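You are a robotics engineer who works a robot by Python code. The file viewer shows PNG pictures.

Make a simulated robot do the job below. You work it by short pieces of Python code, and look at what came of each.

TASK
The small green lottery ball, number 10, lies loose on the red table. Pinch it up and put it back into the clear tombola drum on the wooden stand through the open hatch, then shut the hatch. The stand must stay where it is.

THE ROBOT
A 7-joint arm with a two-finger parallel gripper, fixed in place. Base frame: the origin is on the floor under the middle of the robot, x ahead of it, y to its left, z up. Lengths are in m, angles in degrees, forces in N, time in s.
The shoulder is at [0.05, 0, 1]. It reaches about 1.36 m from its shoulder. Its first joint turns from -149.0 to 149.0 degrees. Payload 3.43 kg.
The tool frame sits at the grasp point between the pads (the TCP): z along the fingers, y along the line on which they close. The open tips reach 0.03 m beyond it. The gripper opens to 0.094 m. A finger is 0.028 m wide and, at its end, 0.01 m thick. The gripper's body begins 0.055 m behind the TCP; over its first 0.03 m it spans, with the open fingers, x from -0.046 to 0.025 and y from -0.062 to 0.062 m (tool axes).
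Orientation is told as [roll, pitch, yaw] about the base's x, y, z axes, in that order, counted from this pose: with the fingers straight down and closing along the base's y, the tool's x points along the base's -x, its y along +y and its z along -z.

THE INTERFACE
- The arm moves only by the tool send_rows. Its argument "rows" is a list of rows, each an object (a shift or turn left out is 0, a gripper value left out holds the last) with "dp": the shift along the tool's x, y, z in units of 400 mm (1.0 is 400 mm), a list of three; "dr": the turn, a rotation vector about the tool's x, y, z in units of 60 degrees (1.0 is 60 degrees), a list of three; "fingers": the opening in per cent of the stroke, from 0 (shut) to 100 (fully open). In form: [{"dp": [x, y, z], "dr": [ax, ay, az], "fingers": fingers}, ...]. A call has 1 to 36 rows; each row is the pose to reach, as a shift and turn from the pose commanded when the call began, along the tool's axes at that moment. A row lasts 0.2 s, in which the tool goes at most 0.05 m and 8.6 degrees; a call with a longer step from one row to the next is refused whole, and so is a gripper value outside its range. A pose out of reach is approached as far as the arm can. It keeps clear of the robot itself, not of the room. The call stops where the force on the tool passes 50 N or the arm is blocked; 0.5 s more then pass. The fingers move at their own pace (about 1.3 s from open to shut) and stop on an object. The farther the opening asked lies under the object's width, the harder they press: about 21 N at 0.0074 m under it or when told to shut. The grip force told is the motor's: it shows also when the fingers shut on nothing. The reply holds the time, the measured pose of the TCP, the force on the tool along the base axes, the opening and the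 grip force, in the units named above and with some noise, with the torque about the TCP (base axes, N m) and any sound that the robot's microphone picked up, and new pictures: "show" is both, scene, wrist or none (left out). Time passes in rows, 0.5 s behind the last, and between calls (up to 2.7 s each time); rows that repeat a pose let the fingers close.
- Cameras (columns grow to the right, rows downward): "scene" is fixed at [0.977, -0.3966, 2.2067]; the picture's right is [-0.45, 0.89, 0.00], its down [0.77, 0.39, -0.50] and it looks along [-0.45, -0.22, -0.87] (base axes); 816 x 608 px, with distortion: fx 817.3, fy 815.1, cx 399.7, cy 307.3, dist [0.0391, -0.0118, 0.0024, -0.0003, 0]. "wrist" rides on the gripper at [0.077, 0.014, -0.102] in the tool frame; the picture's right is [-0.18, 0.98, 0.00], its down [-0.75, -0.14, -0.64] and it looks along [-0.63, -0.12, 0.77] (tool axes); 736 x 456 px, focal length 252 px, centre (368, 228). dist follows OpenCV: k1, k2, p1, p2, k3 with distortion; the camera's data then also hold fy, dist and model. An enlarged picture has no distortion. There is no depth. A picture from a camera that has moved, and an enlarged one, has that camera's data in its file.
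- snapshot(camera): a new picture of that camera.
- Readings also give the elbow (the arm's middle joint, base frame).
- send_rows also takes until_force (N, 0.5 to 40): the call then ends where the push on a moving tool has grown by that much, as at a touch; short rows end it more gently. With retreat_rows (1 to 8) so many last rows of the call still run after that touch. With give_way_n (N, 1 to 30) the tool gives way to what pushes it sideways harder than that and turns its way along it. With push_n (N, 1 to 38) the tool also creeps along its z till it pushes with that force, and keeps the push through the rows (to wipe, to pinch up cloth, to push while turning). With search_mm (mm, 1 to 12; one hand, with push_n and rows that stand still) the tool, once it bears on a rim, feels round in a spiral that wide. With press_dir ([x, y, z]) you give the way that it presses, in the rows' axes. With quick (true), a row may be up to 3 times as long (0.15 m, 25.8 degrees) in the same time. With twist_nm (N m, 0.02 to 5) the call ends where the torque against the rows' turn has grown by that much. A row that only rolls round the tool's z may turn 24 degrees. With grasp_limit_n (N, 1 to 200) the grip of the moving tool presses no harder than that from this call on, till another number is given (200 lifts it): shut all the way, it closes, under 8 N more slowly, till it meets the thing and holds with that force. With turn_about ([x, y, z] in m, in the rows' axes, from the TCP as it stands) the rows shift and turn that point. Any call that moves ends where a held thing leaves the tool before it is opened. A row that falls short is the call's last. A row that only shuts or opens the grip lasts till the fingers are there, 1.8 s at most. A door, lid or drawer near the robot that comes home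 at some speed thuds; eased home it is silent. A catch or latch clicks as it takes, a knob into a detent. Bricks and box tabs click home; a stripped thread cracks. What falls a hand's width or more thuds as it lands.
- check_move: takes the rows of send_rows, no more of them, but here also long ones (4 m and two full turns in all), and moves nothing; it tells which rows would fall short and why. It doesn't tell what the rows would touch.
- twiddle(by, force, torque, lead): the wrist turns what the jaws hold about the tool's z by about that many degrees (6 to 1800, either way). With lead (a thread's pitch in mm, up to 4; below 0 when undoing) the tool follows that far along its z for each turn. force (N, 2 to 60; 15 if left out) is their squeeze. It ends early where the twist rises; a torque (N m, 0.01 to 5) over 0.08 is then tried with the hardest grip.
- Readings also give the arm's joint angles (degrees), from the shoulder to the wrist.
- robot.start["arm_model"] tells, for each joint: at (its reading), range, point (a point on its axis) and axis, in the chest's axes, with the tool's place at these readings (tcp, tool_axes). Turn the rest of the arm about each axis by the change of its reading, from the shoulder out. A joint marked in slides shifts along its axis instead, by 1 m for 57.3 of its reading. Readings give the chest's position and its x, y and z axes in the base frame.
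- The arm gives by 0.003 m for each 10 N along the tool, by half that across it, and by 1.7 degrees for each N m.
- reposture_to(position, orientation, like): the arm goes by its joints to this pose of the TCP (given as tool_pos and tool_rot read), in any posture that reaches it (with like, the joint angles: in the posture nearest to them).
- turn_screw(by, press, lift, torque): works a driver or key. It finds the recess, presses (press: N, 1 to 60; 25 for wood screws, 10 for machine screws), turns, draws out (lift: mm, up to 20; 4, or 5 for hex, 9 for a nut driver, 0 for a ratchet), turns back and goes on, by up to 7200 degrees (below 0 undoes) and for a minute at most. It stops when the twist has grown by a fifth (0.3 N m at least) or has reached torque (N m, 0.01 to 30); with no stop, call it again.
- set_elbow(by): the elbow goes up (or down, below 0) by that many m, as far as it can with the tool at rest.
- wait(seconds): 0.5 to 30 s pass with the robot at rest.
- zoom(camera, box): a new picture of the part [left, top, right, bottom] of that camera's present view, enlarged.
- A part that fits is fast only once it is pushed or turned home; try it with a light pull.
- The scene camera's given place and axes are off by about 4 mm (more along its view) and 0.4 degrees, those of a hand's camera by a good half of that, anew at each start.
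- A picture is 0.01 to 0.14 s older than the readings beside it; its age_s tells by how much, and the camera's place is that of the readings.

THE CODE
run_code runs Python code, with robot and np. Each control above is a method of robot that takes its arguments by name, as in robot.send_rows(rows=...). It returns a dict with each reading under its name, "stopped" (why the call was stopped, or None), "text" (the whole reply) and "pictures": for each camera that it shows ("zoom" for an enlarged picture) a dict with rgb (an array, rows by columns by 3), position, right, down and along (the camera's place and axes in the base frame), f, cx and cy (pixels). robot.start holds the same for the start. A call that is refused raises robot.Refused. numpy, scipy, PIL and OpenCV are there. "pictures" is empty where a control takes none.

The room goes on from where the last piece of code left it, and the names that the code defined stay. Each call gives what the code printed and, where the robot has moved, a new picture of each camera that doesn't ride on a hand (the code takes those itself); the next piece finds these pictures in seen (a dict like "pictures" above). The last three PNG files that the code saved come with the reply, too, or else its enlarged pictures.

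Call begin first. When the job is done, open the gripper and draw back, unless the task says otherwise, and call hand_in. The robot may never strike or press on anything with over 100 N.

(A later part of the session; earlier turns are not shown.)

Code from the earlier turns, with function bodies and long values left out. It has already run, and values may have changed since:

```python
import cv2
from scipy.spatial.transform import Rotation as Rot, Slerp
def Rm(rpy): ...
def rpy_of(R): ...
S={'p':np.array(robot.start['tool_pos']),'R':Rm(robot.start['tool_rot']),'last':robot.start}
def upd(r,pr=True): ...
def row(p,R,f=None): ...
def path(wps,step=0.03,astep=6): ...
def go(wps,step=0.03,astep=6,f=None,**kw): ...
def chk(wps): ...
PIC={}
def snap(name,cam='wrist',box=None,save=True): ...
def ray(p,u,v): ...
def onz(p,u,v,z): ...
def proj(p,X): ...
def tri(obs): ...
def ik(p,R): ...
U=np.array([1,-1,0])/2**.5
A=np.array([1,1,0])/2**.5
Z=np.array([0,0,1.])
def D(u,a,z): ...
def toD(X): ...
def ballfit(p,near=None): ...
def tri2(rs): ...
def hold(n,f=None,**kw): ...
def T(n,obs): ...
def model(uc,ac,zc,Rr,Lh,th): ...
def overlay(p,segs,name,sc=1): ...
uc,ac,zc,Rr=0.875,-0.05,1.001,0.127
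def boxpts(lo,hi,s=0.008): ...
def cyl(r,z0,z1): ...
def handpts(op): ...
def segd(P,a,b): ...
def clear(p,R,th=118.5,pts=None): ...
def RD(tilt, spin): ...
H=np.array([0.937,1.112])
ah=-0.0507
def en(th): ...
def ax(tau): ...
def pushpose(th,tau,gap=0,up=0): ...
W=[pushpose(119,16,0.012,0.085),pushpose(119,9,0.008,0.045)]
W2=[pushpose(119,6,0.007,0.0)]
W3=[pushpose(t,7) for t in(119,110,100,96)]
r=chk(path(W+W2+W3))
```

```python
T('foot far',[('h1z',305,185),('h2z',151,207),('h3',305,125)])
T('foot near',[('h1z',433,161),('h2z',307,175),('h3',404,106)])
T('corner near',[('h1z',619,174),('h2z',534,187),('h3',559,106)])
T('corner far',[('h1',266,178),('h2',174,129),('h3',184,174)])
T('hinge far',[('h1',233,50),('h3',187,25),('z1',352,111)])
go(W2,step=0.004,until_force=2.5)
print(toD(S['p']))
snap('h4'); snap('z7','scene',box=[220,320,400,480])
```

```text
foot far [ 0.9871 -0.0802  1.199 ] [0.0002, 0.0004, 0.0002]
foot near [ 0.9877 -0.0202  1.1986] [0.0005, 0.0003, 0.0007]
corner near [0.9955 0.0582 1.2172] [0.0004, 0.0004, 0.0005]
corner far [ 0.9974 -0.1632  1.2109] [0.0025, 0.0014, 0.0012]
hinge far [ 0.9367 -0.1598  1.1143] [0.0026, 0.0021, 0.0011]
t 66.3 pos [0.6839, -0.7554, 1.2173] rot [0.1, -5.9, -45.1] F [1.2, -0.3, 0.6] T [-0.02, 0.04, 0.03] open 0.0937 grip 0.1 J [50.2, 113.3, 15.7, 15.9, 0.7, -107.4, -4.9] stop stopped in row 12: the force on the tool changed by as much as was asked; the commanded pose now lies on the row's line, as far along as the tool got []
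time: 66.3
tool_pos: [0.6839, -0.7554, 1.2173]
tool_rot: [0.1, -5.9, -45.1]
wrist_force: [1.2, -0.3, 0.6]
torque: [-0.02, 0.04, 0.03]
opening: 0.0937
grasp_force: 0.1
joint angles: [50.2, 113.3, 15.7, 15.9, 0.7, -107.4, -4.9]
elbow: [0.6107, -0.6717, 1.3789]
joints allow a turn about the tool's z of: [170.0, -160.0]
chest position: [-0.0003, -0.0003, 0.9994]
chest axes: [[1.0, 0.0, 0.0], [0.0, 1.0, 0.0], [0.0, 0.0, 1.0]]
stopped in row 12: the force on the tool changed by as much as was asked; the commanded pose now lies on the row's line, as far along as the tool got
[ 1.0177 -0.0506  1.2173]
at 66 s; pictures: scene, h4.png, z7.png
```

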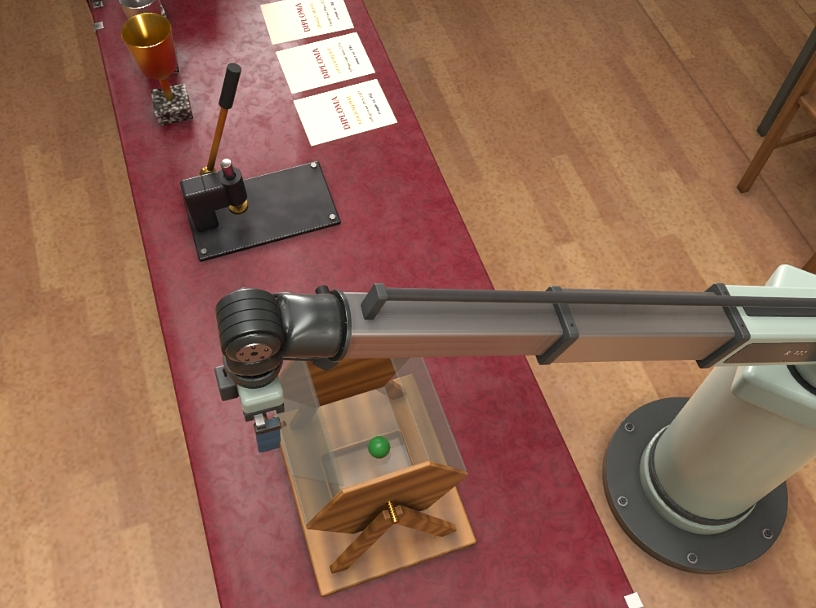

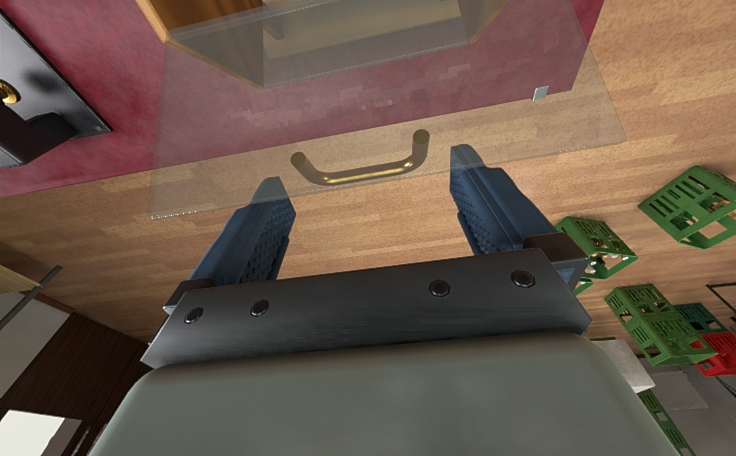

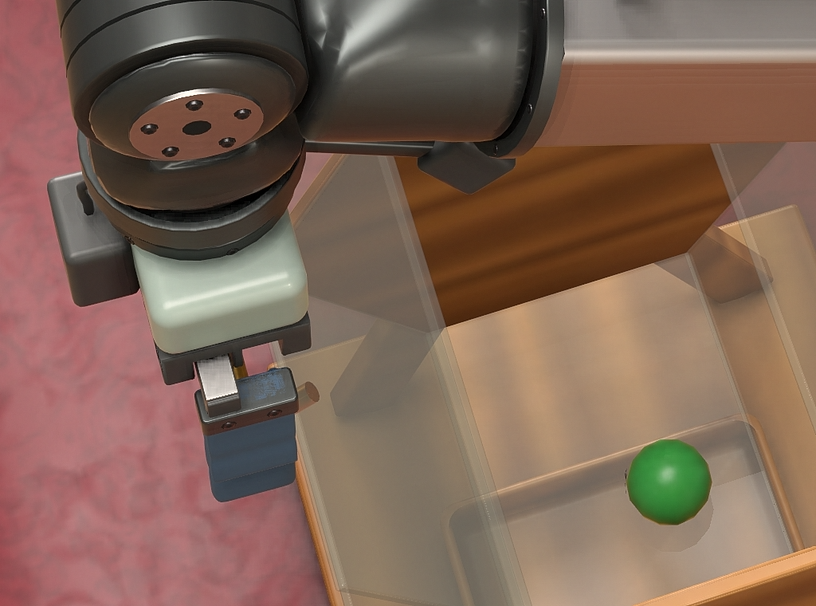

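```python
r=robot.wait(seconds=1); print([l for l in r['text'].split('\n') if 'force' in l or 'torque' in l])
def feet(p,a,b):
    out=[]
    for (u,v),aa in((a,-0.0802),(b,-0.0203)):
        out.append(ray(p,u,v))
    (o,d1),(o,d2)=out
    s=np.linalg.lstsq(np.c_[-d1,d2],A*0.06,rcond=None)[0]
    X=o+(d1*s[0]+d2*s[1])/2; q=toD(X); rel=q[[0,2]]-H
    print('feet mid',q,'r',round(np.linalg.norm(rel),4),'th',round(np.degrees(np.arctan2(rel[1],-rel[0])),1),'tool',S['R'].T@(X-S['p'])); return X
feet(PIC['h4'],(298,159),(422,136))
snap('h4a',box=[200,130,340,240]); snap('h4b',box=[400,100,540,210]); snap('z8','scene',box=[235,385,315,465])
```

```text
['wrist_force: [-0.2, -0.8, 0.7]', 'mean force: [0.38, -1.17, 0.96]', 'torque: [-0.01, 0.08, 0.05]', 'grasp_force: 0.3']
feet mid [ 0.9893 -0.0494  1.2007] r 0.103 th 120.5 tool [0.03   0.0011 0.0136]
at 67 s; pictures: scene, h4a.png, h4b.png, z8.png
```

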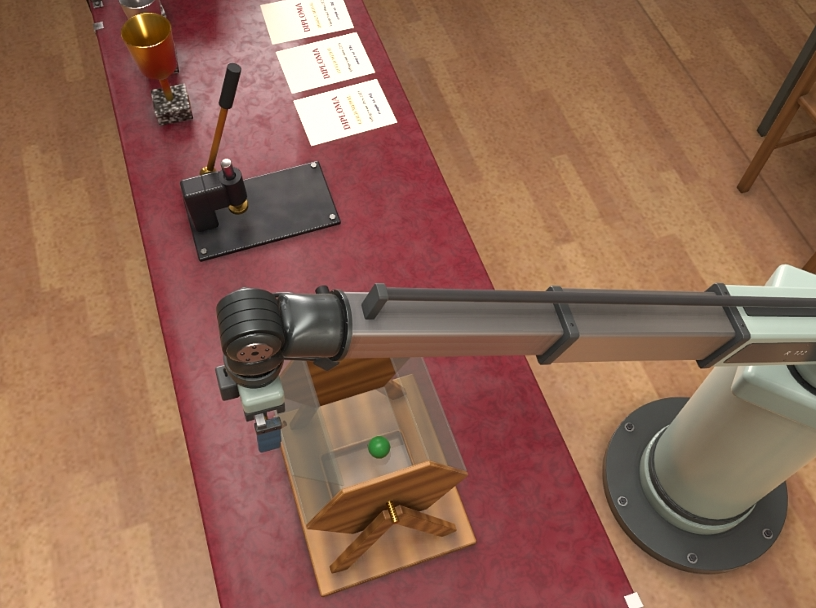

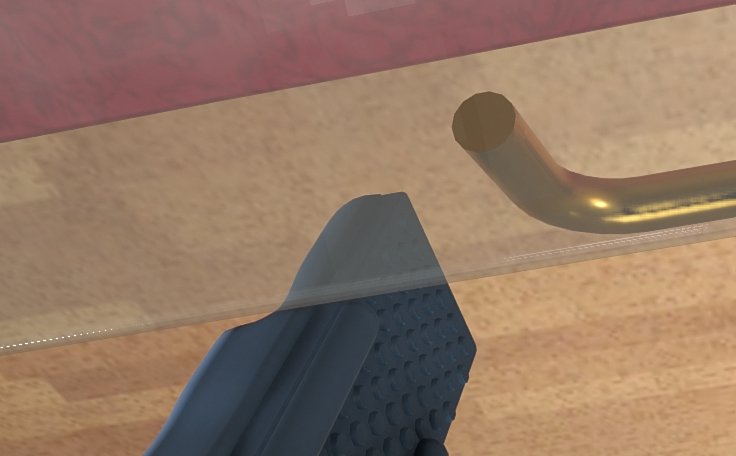

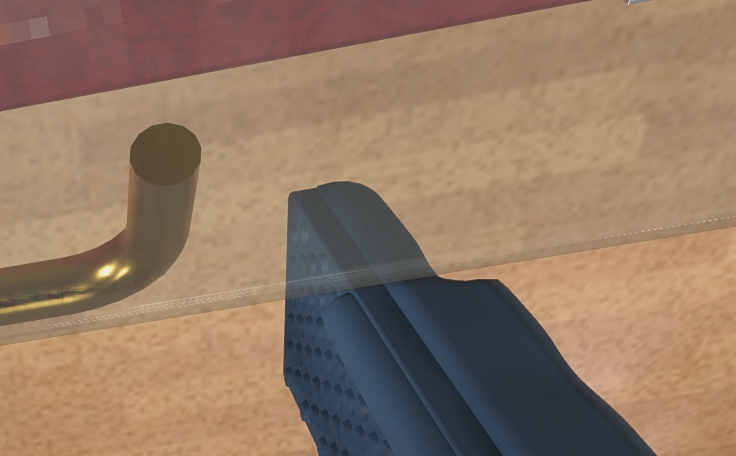

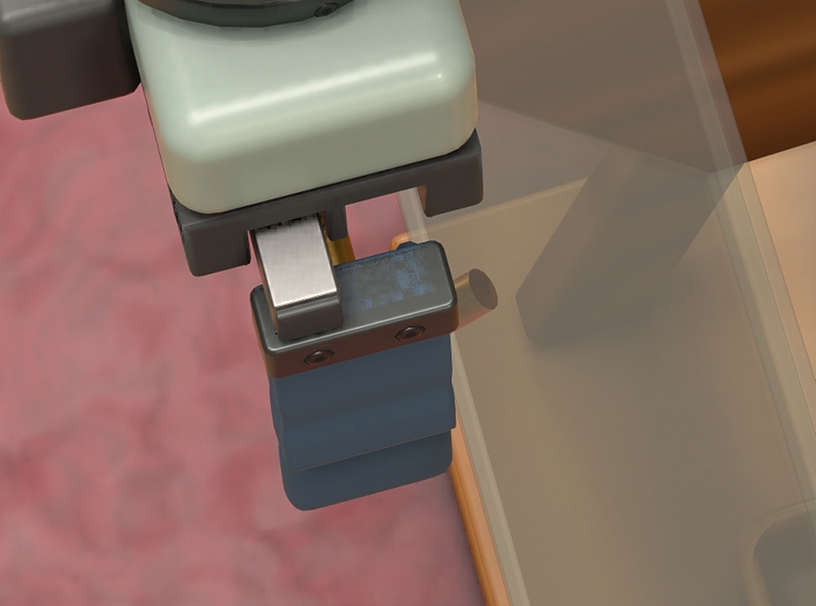

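```python
def pushpose(th,tau,gap=0,up=0):
    e,n=en(th); xt,zt=ax(tau); E=H+0.121*e+0.002*n; P=H+0.1015*e+0.012*n
    q=zt*(P@zt-0.016-up)+xt*(E@xt-0.018-gap); return D(q[0],ah,q[1]),RD(tau,0)
def mf():
    r=robot.wait(seconds=0.8); F=np.array(r['mean force']) if 'mean force' in r else None
    print('meanF(u,a,z)',toD(F),'T',toD(np.array(r['torque']))); upd(r,False); return F
p0=S['p']+0.004*U
go([(p0,RD(6,0)),(p0-0.004*Z,RD(6,0))],step=0.002)
mf()
W=[pushpose(t,6.5) for t in(120,116,112,108)]
print([toD(p) for p,R in W])
go(W,step=0.003,until_force=5); mf(); print(toD(S['p']))
snap('h5'); snap('z7','scene',box=[220,300,500,560])
```

```text
t 68.6 pos [0.6861, -0.7587, 1.2139] rot [0.2, -6.1, -45.0] F [0.4, -0.5, -1.4] T [-0.02, 0.02, -0.01] open 0.0938 grip 0.1 J [50.1, 113.1, 15.7, 16.0, 0.7, -107.2, -4.8] stop None []
meanF(u,a,z) [ 0.1697 -0.0141  0.15  ] T [0.0141 0.0141 0.02  ]
[array([ 1.0178, -0.0507,  1.2122]), array([ 1.0104, -0.0507,  1.2161]), array([ 1.0027, -0.0507,  1.2196]), array([ 0.9948, -0.0507,  1.2226])]
t 72.0 pos [0.6666, -0.7392, 1.2241] rot [0.0, -6.4, -45.1] F [-0.3, -0.2, 0.0] T [0.02, -0.01, -0.01] open 0.0938 grip 0.2 J [50.2, 114.1, 15.1, 15.3, 0.6, -107.7, -4.9] stop None []
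meanF(u,a,z) [ 0.2899  0.1626 -0.32  ] T [0.0071 0.0071 0.02  ]
[ 0.9943 -0.0513  1.2242]
at 73 s; pictures: scene, h5.png, z7.png
```

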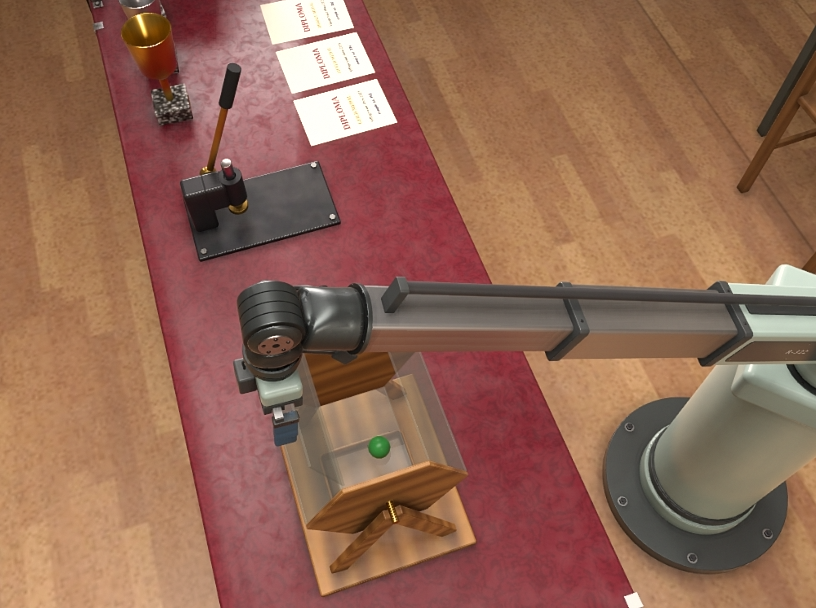

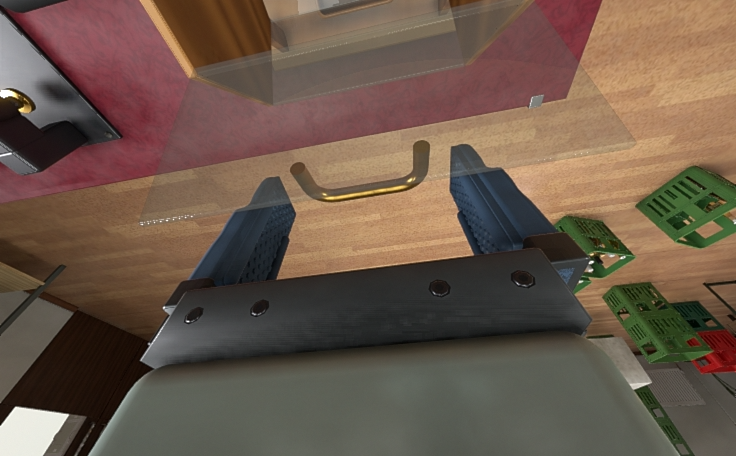

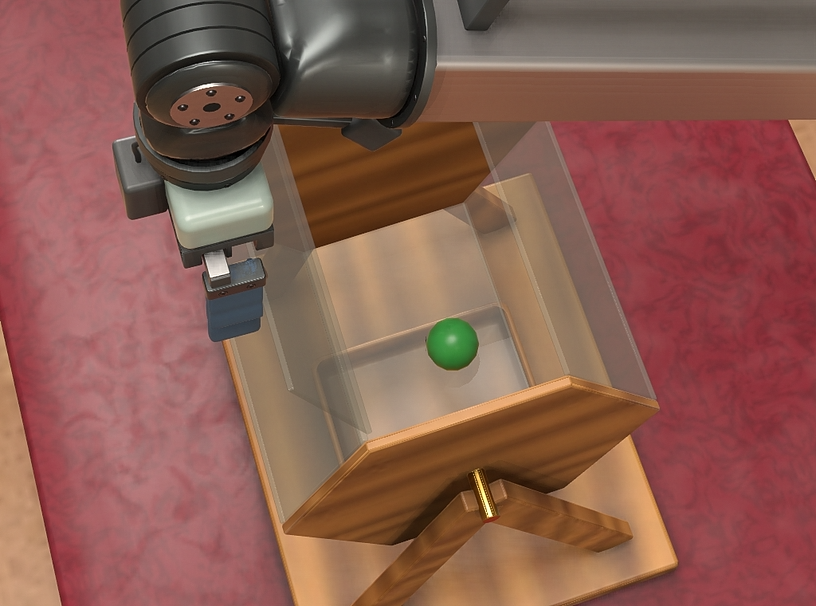

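```python
feet(PIC['h5'],(297,169),(422,147))
W=[pushpose(t,6.5) for t in(104,100,96,94)]
go(W,step=0.003,until_force=5); mf(); print(toD(S['p']))
snap('h6'); snap('h6z',box=[260,120,500,260]); snap('z7','scene',box=[220,300,500,560])
```

```text
feet mid [ 0.9693 -0.0495  1.211 ] r 0.1041 th 108.1 tool [0.0263 0.0017 0.0103]
t 75.5 pos [0.6469, -0.7185, 1.2258] rot [0.0, -6.4, -45.1] F [-0.1, -0.5, 0.8] T [-0.02, 0.01, 0.01] open 0.0938 grip 0.0 J [50.4, 115.1, 14.4, 14.6, 0.7, -108.6, -5.1] stop None []
meanF(u,a,z) [0.0849 0.297  0.04  ] T [ 0.0283 -0.0141  0.01  ]
[ 0.9656 -0.0506  1.2256]
at 76 s; pictures: scene, h6.png, h6z.png, z7.png
```

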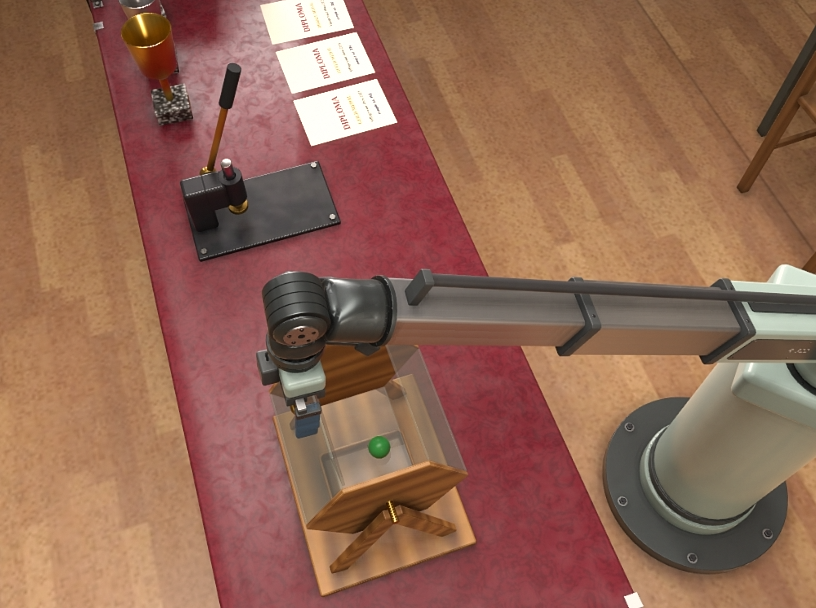

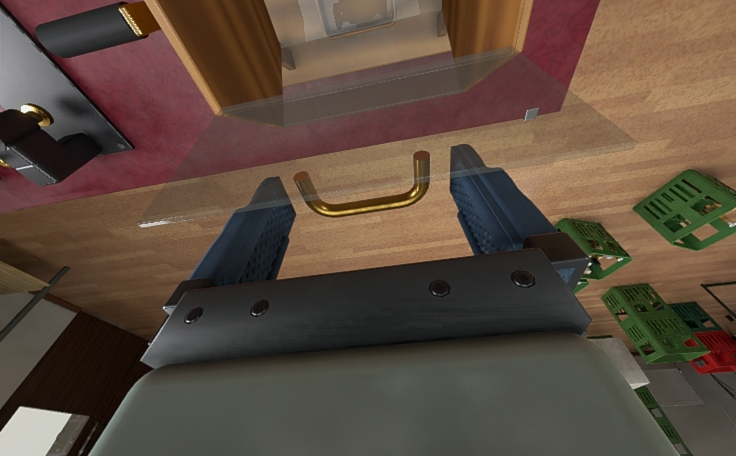

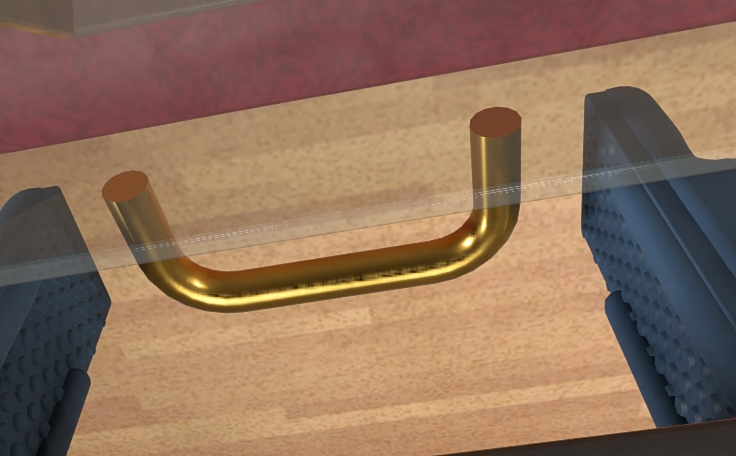

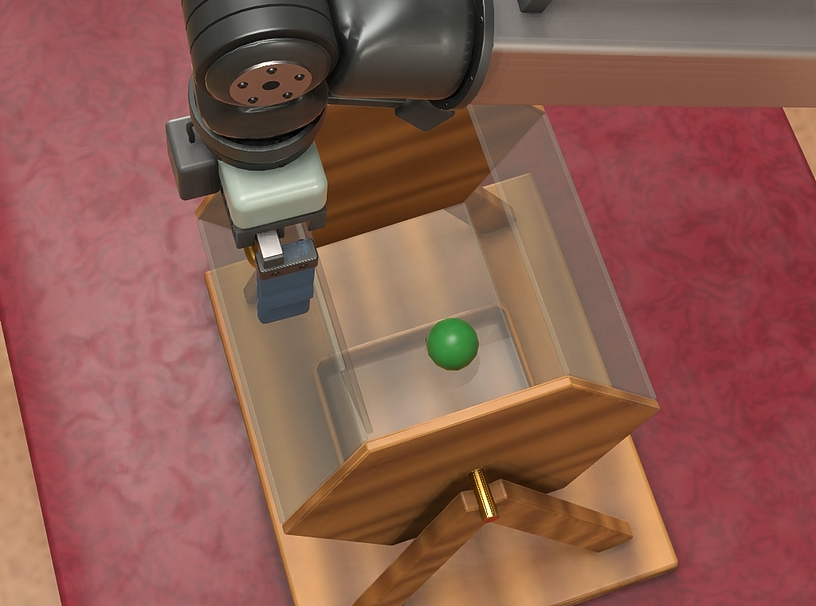

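```python
feet(PIC['h6z'],(125,186),(495,122))
hold(3,f=80)
r=hold(10,f=0,grasp_limit_n=5); mf()
snap('h7z',box=[260,120,500,260]); snap('z7','scene',box=[220,300,500,560])
```

```text
feet mid [ 0.944  -0.0502  1.2127] r 0.1009 th 94.0 tool [0.0229 0.0003 0.0105]
t 77.8 pos [0.6468, -0.7183, 1.2257] rot [-0.1, -6.8, -45.0] F [0.5, 0.3, -0.1] T [0.0, -0.01, 0.04] open 0.0756 grip 0.0 J [50.4, 115.1, 14.3, 14.6, 0.5, -108.3, -5.1] stop None []
t 80.8 pos [0.6469, -0.7182, 1.2257] rot [-0.1, -6.8, -45.0] F [0.6, 0.1, 0.6] T [-0.04, -0.01, -0.01] open 0.0672 grip 5.8 J [50.4, 115.1, 14.3, 14.6, 0.6, -108.2, -5.1] stop None []
meanF(u,a,z) [0.2121 0.0707 0.12  ] T [-0.0141 -0.0141  0.02  ]
at 82 s; pictures: scene, h7z.png, z7.png
```

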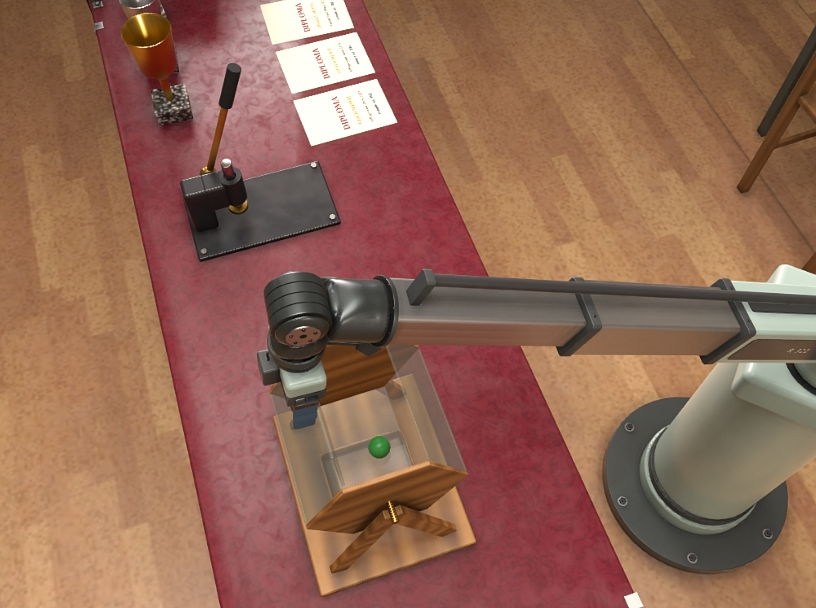

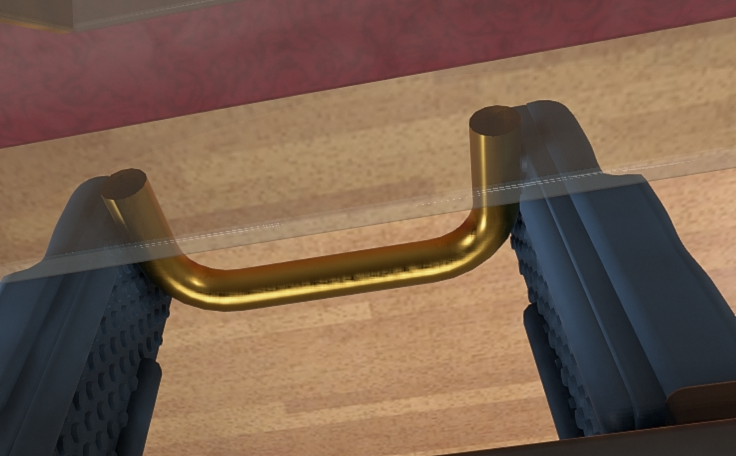

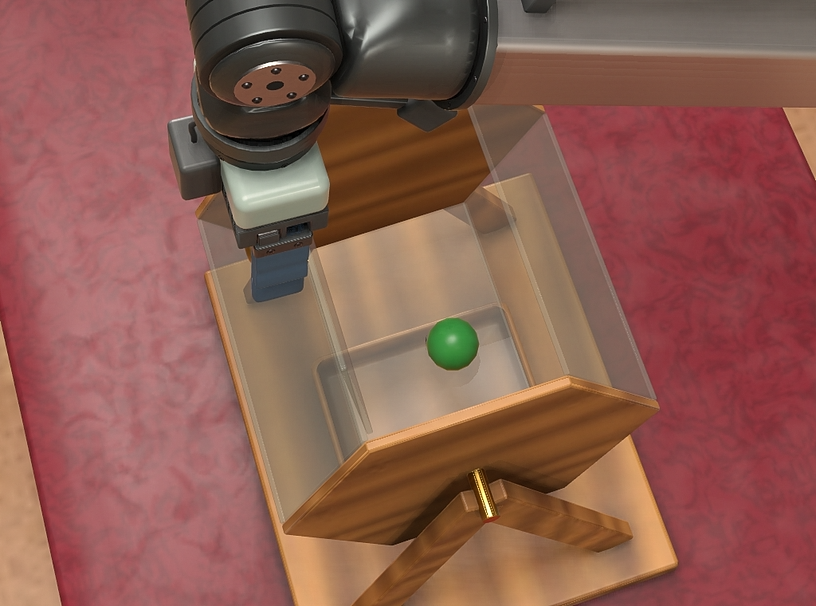

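```python
ct=np.array([0.009,0,0.013]); Cw=toD(S['p']+S['R']@ct); e,n=en(94); ce,cn=(Cw[[0,2]]-H)@e,(Cw[[0,2]]-H)@n; print(ce,cn)
def arc(th,de=0,dn=0):
    e,n=en(th); q=H+(ce+de)*e+(cn+dn)*n; R=RD(6.8+(94-th)*0.8,0)
    return D(q[0],ah,q[1])-R@ct,R
for t in(94,70,50,30,10,0):
    p,R=arc(t); print(t,toD(p),ik(p,R),round(clear(p,R,th=None,pts=handpts(0.068)),4))
r=chk([arc(t) for t in np.arange(91,-3,-3)])
def stage(t0,t1,de=0,step=2,uf=6,de0=None):
    ts=np.arange(t0-step,t1-1e-6,-step); des=np.linspace(de if de0 is None else de0,de,len(ts))
    r=upd(robot.send_rows(rows=[row(*arc(t,d)) for t,d in zip(ts,des)],until_force=uf))
    F=mf(); e,n=en(t1); f=toD(F)[[0,2]]; print('radial',round(f@e,2),'normal',round(f@n,2),'err',toD(S['p']-arc(t1,de)[0])); return r
if 'every row' in r['text']:
    r=stage(94,76)
    snap('h8z',box=[260,120,500,260]); snap('z7','scene',box=[220,300,500,560])
```

```text
0.10093900371854679 0.013866656183243604
94 [ 0.9653 -0.0507  1.2257] {'W': array([ 0.63  , -0.7017,  1.4243]), 'L': np.float64(1.004), 'tilt': np.float64(25.0), 'pitch': np.float64(108.2)} 0.0848
70 [ 0.9179 -0.0507  1.2272] {'W': array([ 0.5512, -0.6229,  1.407 ]), 'L': np.float64(0.897), 'tilt': np.float64(27.0), 'pitch': np.float64(91.1)} 0.085
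50 [ 0.8807 -0.0507  1.2139] {'W': array([ 0.4923, -0.564 ,  1.3625]), 'L': np.float64(0.803), 'tilt': np.float64(26.8), 'pitch': np.float64(75.1)} 0.0849
30 [ 0.8503 -0.0507  1.189 ] {'W': array([ 0.4454, -0.5171,  1.295 ]), 'L': np.float64(0.715), 'tilt': np.float64(24.4), 'pitch': np.float64(56.8)} 0.0704
10 [ 0.83   -0.0507  1.1554] {'W': array([ 0.4151, -0.4868,  1.2105]), 'L': np.float64(0.644), 'tilt': np.float64(19.1), 'pitch': np.float64(36.0)} 0.0314
0 [ 0.8244 -0.0507  1.1366] {'W': array([ 0.4071, -0.4788,  1.1644]), 'L': np.float64(0.619), 'tilt': np.float64(15.4), 'pitch': np.float64(24.8)} 0.0107
every row is in reach
t 83.8 pos [0.6227, -0.6921, 1.2296] rot [-0.1, -21.2, -44.9] F [-1.3, -0.6, -0.8] T [0.03, -0.01, 0.0] open 0.0673 grip 6.2 J [50.9, 116.7, 12.0, 12.3, 2.0, -95.6, -5.3] stop None []
meanF(u,a,z) [-0.2475 -0.1202 -0.63  ] T [ 0.0141 -0.0283  0.07  ]
radial -0.55 normal -0.39 err [0.0004 0.0016 0.0009]
at 85 s; pictures: scene, h8z.png, z7.png
```

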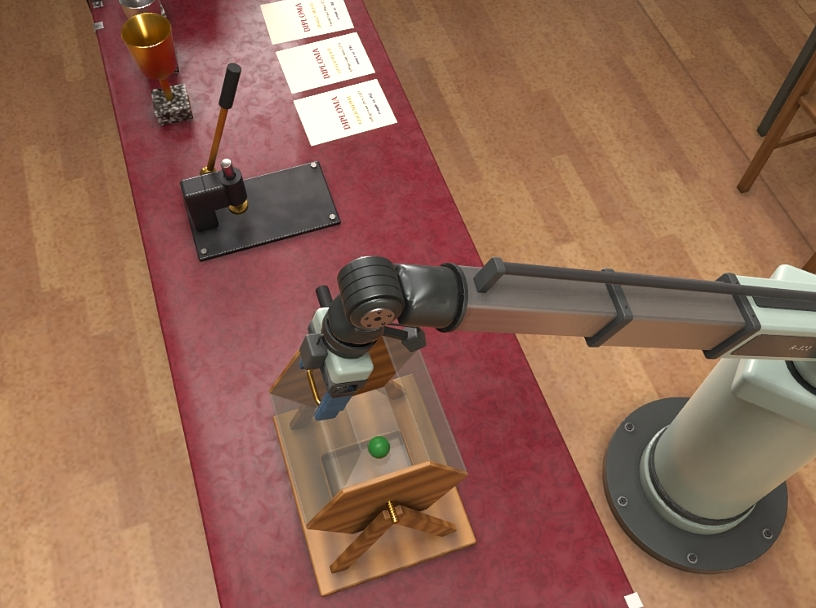

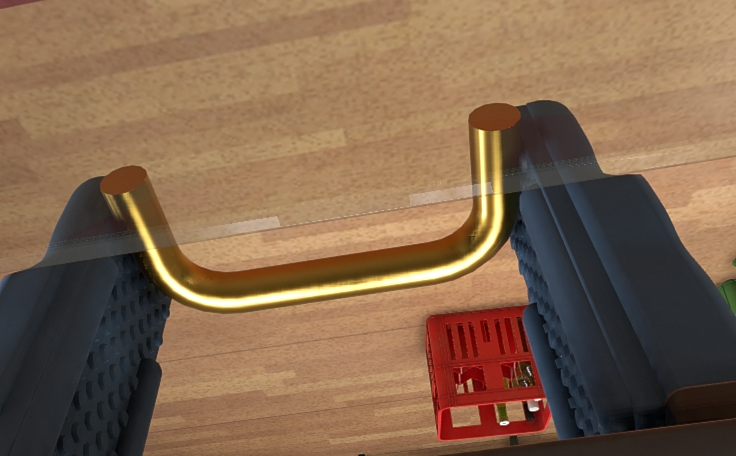

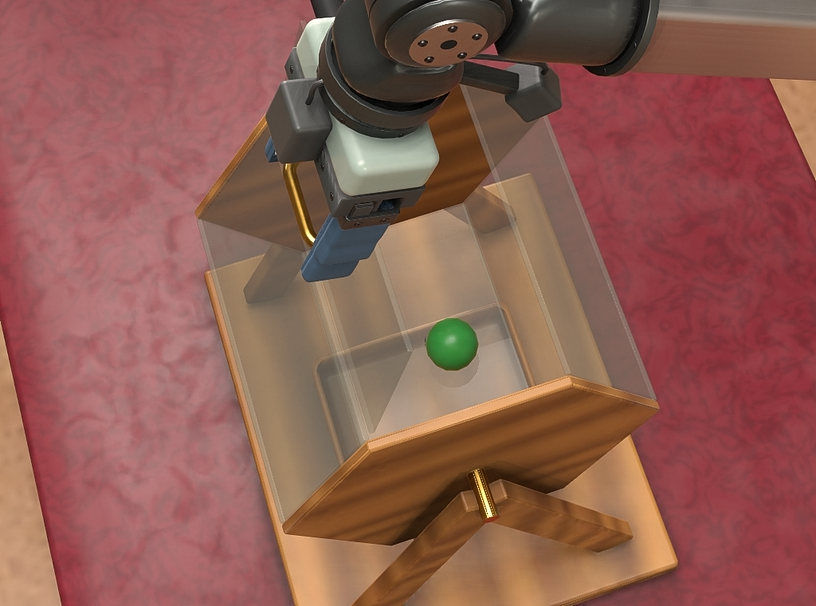

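```python
for t0,t1 in[(76,58),(58,40),(40,20)]:
    r=stage(t0,t1)
    if r['stopped']: print(r['text']); break
snap('h9z',box=[260,120,500,260]); snap('h9'); snap('z7','scene',box=[220,300,500,560])
```

```text
t 86.8 pos [0.5988, -0.6693, 1.2219] rot [0.0, -35.4, -45.0] F [1.9, 1.9, 0.0] T [0.02, -0.08, -0.01] open 0.0672 grip 5.7 J [51.6, 117.2, 9.7, 9.9, 4.0, -81.9, -6.0] stop None []
meanF(u,a,z) [-0.3677  2.786  -0.24  ] T [ 0.0778  0.0212 -0.02  ]
radial -0.01 normal -0.44 err [0.0017 0.0008 0.0011]
t 89.8 pos [0.5751, -0.646, 1.2014] rot [0.7, -50.1, -45.5] F [3.9, 4.9, -0.6] T [0.12, -0.1, 0.04] open 0.0673 grip 6.4 J [52.4, 115.9, 7.2, 7.5, 6.5, -66.2, -7.1] stop None []
meanF(u,a,z) [-0.5445  6.6256 -0.17  ] T [ 0.1909 -0.0212  0.08  ]
radial 0.31 normal -0.48 err [-0.0008  0.0006 -0.0014]
t 93.2 pos [0.5565, -0.6299, 1.1739] rot [-0.1, -66.2, -44.8] F [3.2, 4.5, -0.8] T [0.03, -0.03, 0.03] open 0.0672 grip 5.5 J [53.0, 112.1, 4.9, 5.2, 10.3, -46.6, -10.5] stop None []
meanF(u,a,z) [ 0.1273  6.562  -0.66  ] T [0.0424 0.0424 0.    ]
radial -0.35 normal -0.58 err [ 0.0003 -0.0011  0.0009]
at 94 s; pictures: scene, h9z.png, h9.png, z7.png
```

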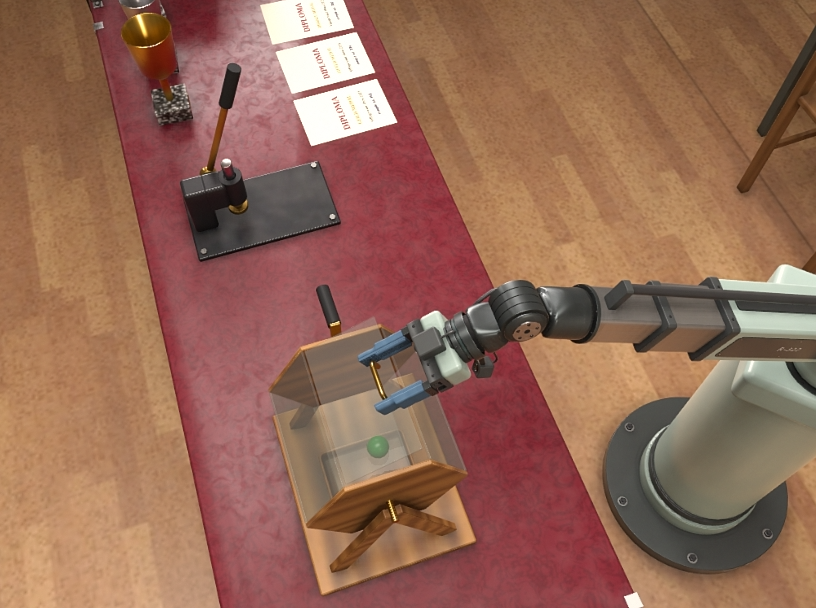

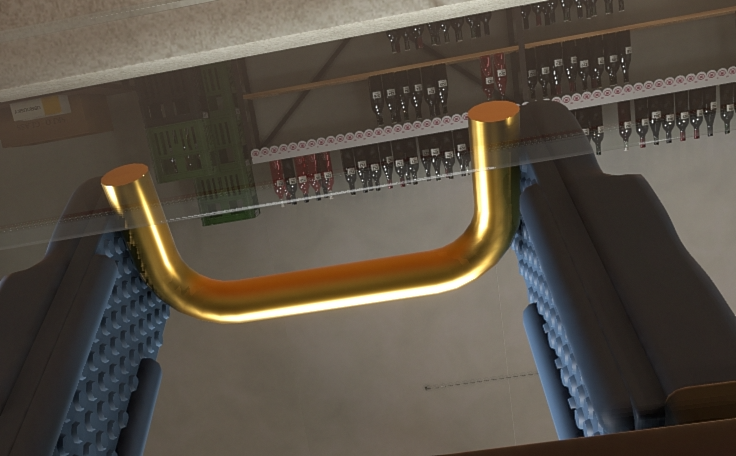

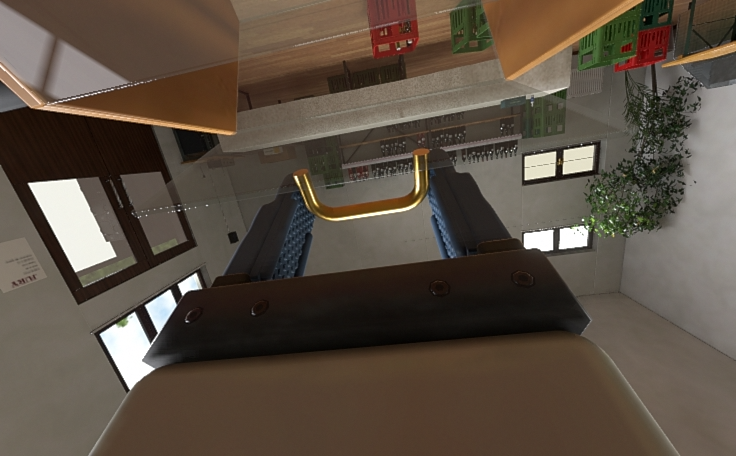

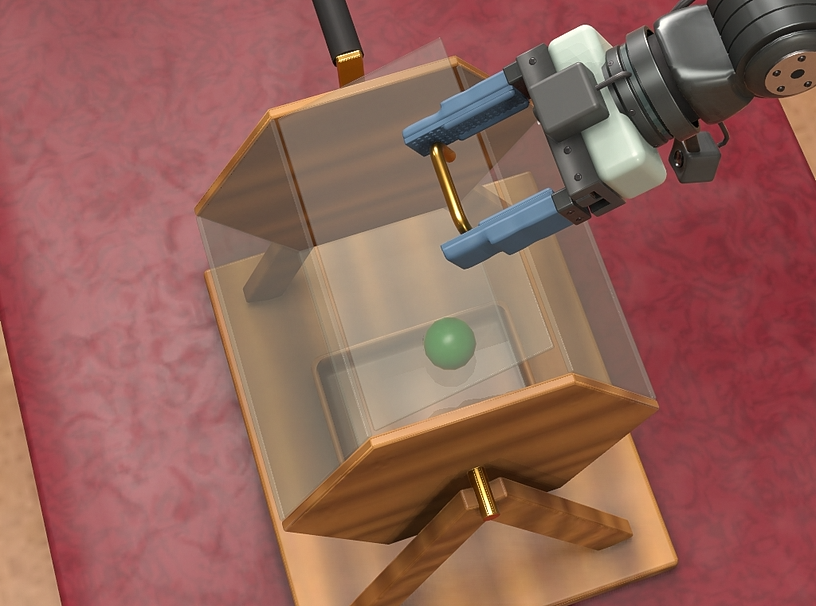

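```python
for i in range(3):
    d=row(S['p']+0.001*A,S['R']); upd(robot.send_rows(rows=[d,d]),False)
    F=mf(); print(toD(S['p']))
    if F@A<1.5: break
feet(snap('h10z',box=[260,120,500,260]),(125,177),(493,111))
def cmp(a,b,boxes):
    out=[]
    for x0,y0,x1,y1 in boxes:
        g=lambda im:np.float32(cv2.cvtColor(im,cv2.COLOR_RGB2GRAY))
        t=g(a)[y0:y1,x0:x1]; s=g(b)[y0-8:y1+8,x0-8:x1+8]
        t=cv2.resize(t,None,fx=4,fy=4,interpolation=cv2.INTER_CUBIC); s=cv2.resize(s,None,fx=4,fy=4,interpolation=cv2.INTER_CUBIC)
        m=cv2.matchTemplate(s,t,cv2.TM_CCOEFF_NORMED); _,mx,_,l=cv2.minMaxLoc(m); out.append((l[0]/4-8,l[1]/4-8,round(mx,2)))
    return out
BX=[(310,572,345,598),(455,525,485,555),(180,150,345,262)]
print(cmp(PIC['s0']['rgb'],snap('s1','scene',save=False)['rgb'],BX))
```

```text
meanF(u,a,z) [ 0.0212  2.9769 -0.57  ] T [ 0.1626 -0.0212 -0.03  ]
[ 0.8388 -0.0518  1.1736]
meanF(u,a,z) [-0.0778 -0.0919 -0.31  ] T [ 0.1626 -0.0212  0.02  ]
[ 0.8387 -0.0517  1.1735]
feet mid [ 0.8413 -0.0509  1.1475] r 0.1021 th 20.4 tool [0.0227 0.0009 0.0129]
[(0.0, -0.75, 1.0), (0.0, -0.75, 1.0), (0.0, 0.0, 0.99)]
at 97 s; pictures: scene, h10z.png
```

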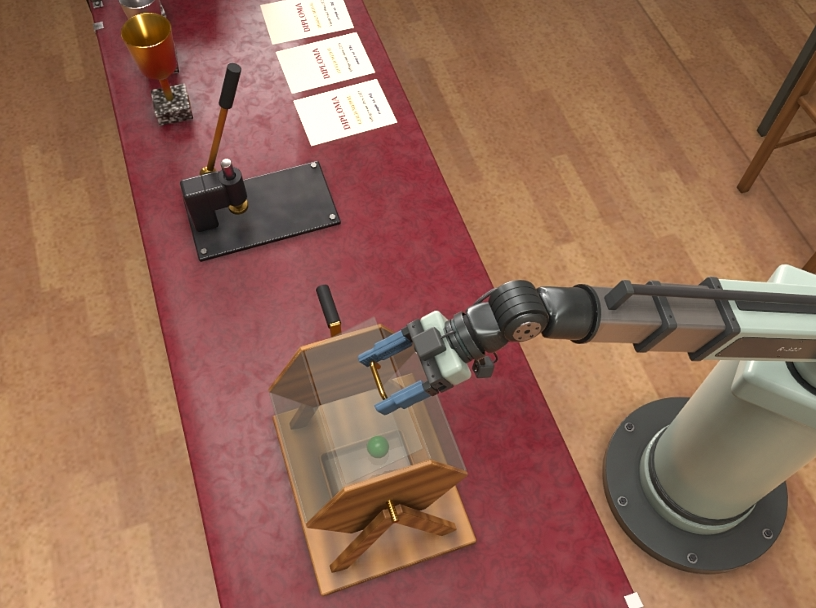

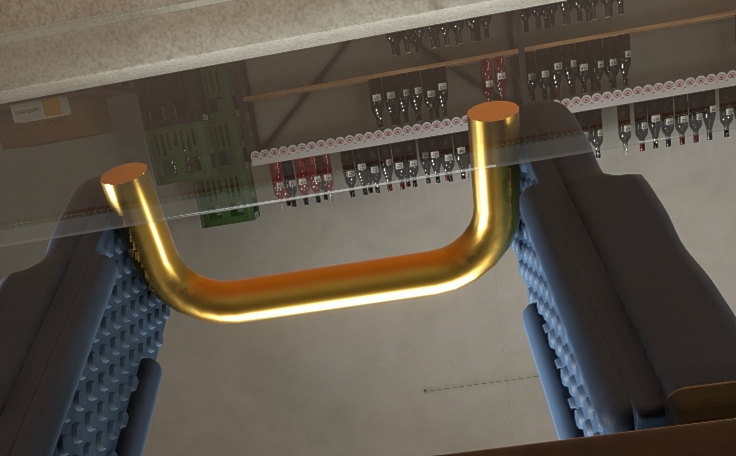

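```python
ah=toD(S['p'])[1]
def relieve():
    for i in range(3):
        F=mf()
        if abs(F@A)<1.2: break
        d=row(S['p']+np.clip(F@A*0.0003,-0.001,0.001)*A,S['R']); upd(robot.send_rows(rows=[d,d]),False)
for t0,t1 in[(20,12),(12,6)]:
    r=stage(t0,t1,step=1,uf=3)
    if r['stopped']: print(r['text']); break
    relieve()
snap('h11'); snap('z7','scene',box=[220,300,500,560])
```

```text
t 98.7 pos [0.5518, -0.6222, 1.1601] rot [-1.9, -72.2, -43.1] F [-0.9, -0.9, -1.0] T [-0.1, 0.13, -0.06] open 0.0672 grip 6.0 J [53.1, 109.9, 4.2, 4.4, 12.3, -38.5, -12.7] stop None []
meanF(u,a,z) [-0.0071  0.0495 -0.57  ] T [-0.0849  0.0141 -0.01  ]
radial -0.11 normal -0.56 err [-0.0014  0.0018  0.0008]
meanF(u,a,z) [ 0.0424 -0.1414 -0.45  ] T [-0.1061  0.0071  0.    ]
t 101.3 pos [0.5513, -0.6245, 1.1572] rot [-0.2, -73.0, -44.6] F [3.2, 1.8, -0.8] T [-0.06, 0.04, 0.01] open 0.0671 grip 5.1 J [53.2, 109.5, 4.1, 4.4, 13.2, -37.4, -13.0] stop stopped in row 2: the force on the tool changed by as much as was asked; the commanded pose now lies on the row's line, as far along as the tool got []
meanF(u,a,z) [-0.0707  3.9315 -0.36  ] T [-0.0636  0.0071 -0.02  ]
radial 0.03 normal -0.37 err [ 0.0045 -0.0001  0.0092]
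time: 101.3
tool_pos: [0.5513, -0.6245, 1.1572]
tool_rot: [-0.2, -73.0, -44.6]
wrist_force: [3.2, 1.8, -0.8]
torque: [-0.06, 0.04, 0.01]
opening: 0.0671
grasp_force: 5.1
joint angles: [53.2, 109.5, 4.1, 4.4, 13.2, -37.4, -13.0]
elbow: [0.3602, -0.4165, 1.1807]
joints allow a turn about the tool's z of: [180.0, -160.0]
chest position: [-0.0002, -0.0003, 0.9994]
chest axes: [[1.0, 0.0, -0.0001], [0.0, 1.0, 0.0], [0.0001, 0.0, 1.0]]
stopped in row 2: the force on the tool changed by as much as was asked; the commanded pose now lies on the row's line, as far along as the tool got
at 102 s; pictures: scene, h11.png, z7.png
```

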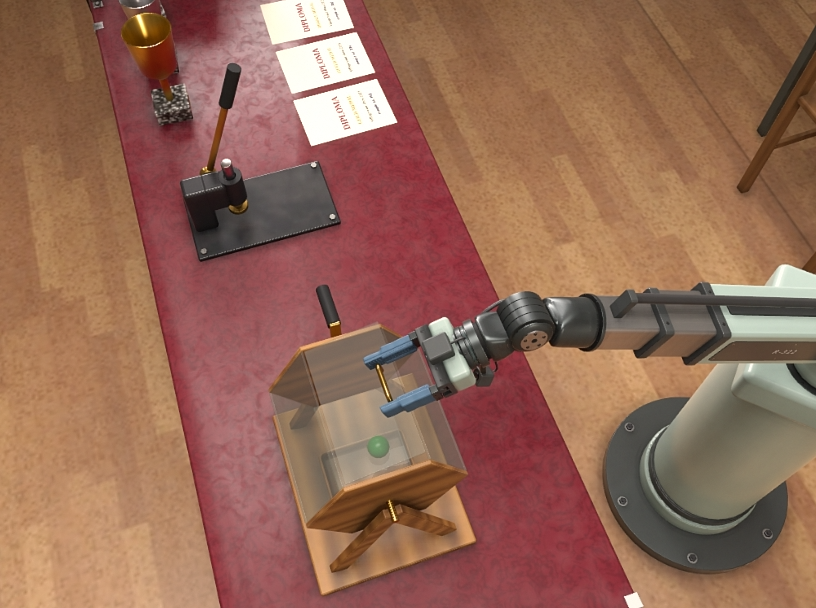

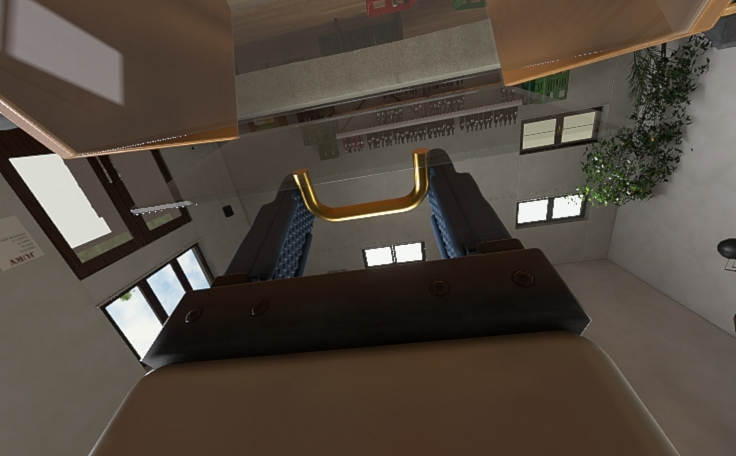

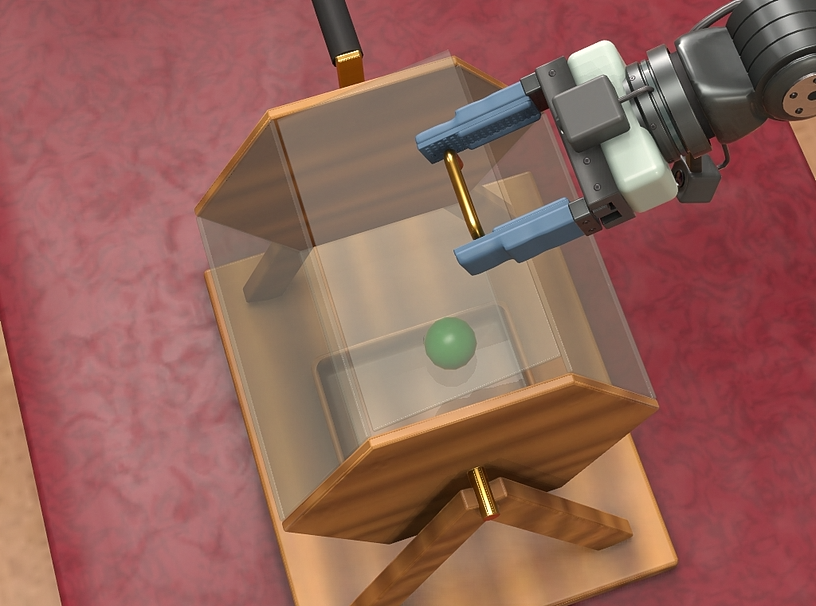

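```python
relieve()
def relstage(t0,t1,step=0.5,uf=3):
    p0,Ra=arc(t0); rows=[]
    for t in np.arange(t0-step,t1-1e-6,-step):
        p,R=arc(t); rows.append({'dp':list(map(float,Ra.T@(p-p0)/0.4)),'dr':list(map(float,Rot.from_matrix(Ra.T@R).as_rotvec(degrees=True)/60))})
    r=upd(robot.send_rows(rows=rows,until_force=uf)); print([l for l in r['text'].split('\n')[10:]]); mf(); print(toD(S['p'])); return r
r=relstage(11,4,step=1)
if not r['stopped']:
    relieve()
    r=relstage(4,-2,step=0.4,uf=2.5)
snap('h12'); snap('z7','scene',box=[220,300,500,560])
```

```text
meanF(u,a,z) [-0.2475  3.783  -0.55  ] T [-0.0424  0.0566  0.02  ]
meanF(u,a,z) [ 0.1414 -0.4525 -0.64  ] T [ 0.0141 -0.0141  0.08  ]
t 105.7 pos [0.5495, -0.6218, 1.1523] rot [0.4, -76.1, -45.8] F [-0.7, 0.0, -0.9] T [0.01, -0.01, -0.02] open 0.0673 grip 5.4 J [53.1, 108.3, 3.8, 4.1, 13.8, -33.1, -13.4] stop stopped in row 5: the force on the tool changed by as much as was asked; the commanded pose now lies on the row's line, as far along as the tool got []
['chest position: [-0.0003, -0.0003, 0.9994]', 'chest axes: [[1.0, 0.0, 0.0], [0.0, 1.0, 0.0], [0.0, 0.0, 1.0]]', "stopped in row 5: the force on the tool changed by as much as was asked; the commanded pose now lies on the row's line, as far along as the tool got"]
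meanF(u,a,z) [ 0.3818 -0.0141 -0.39  ] T [0.0212 0.0071 0.04  ]
[ 0.8282 -0.0511  1.1522]
at 107 s; pictures: scene, h12.png, z7.png
```

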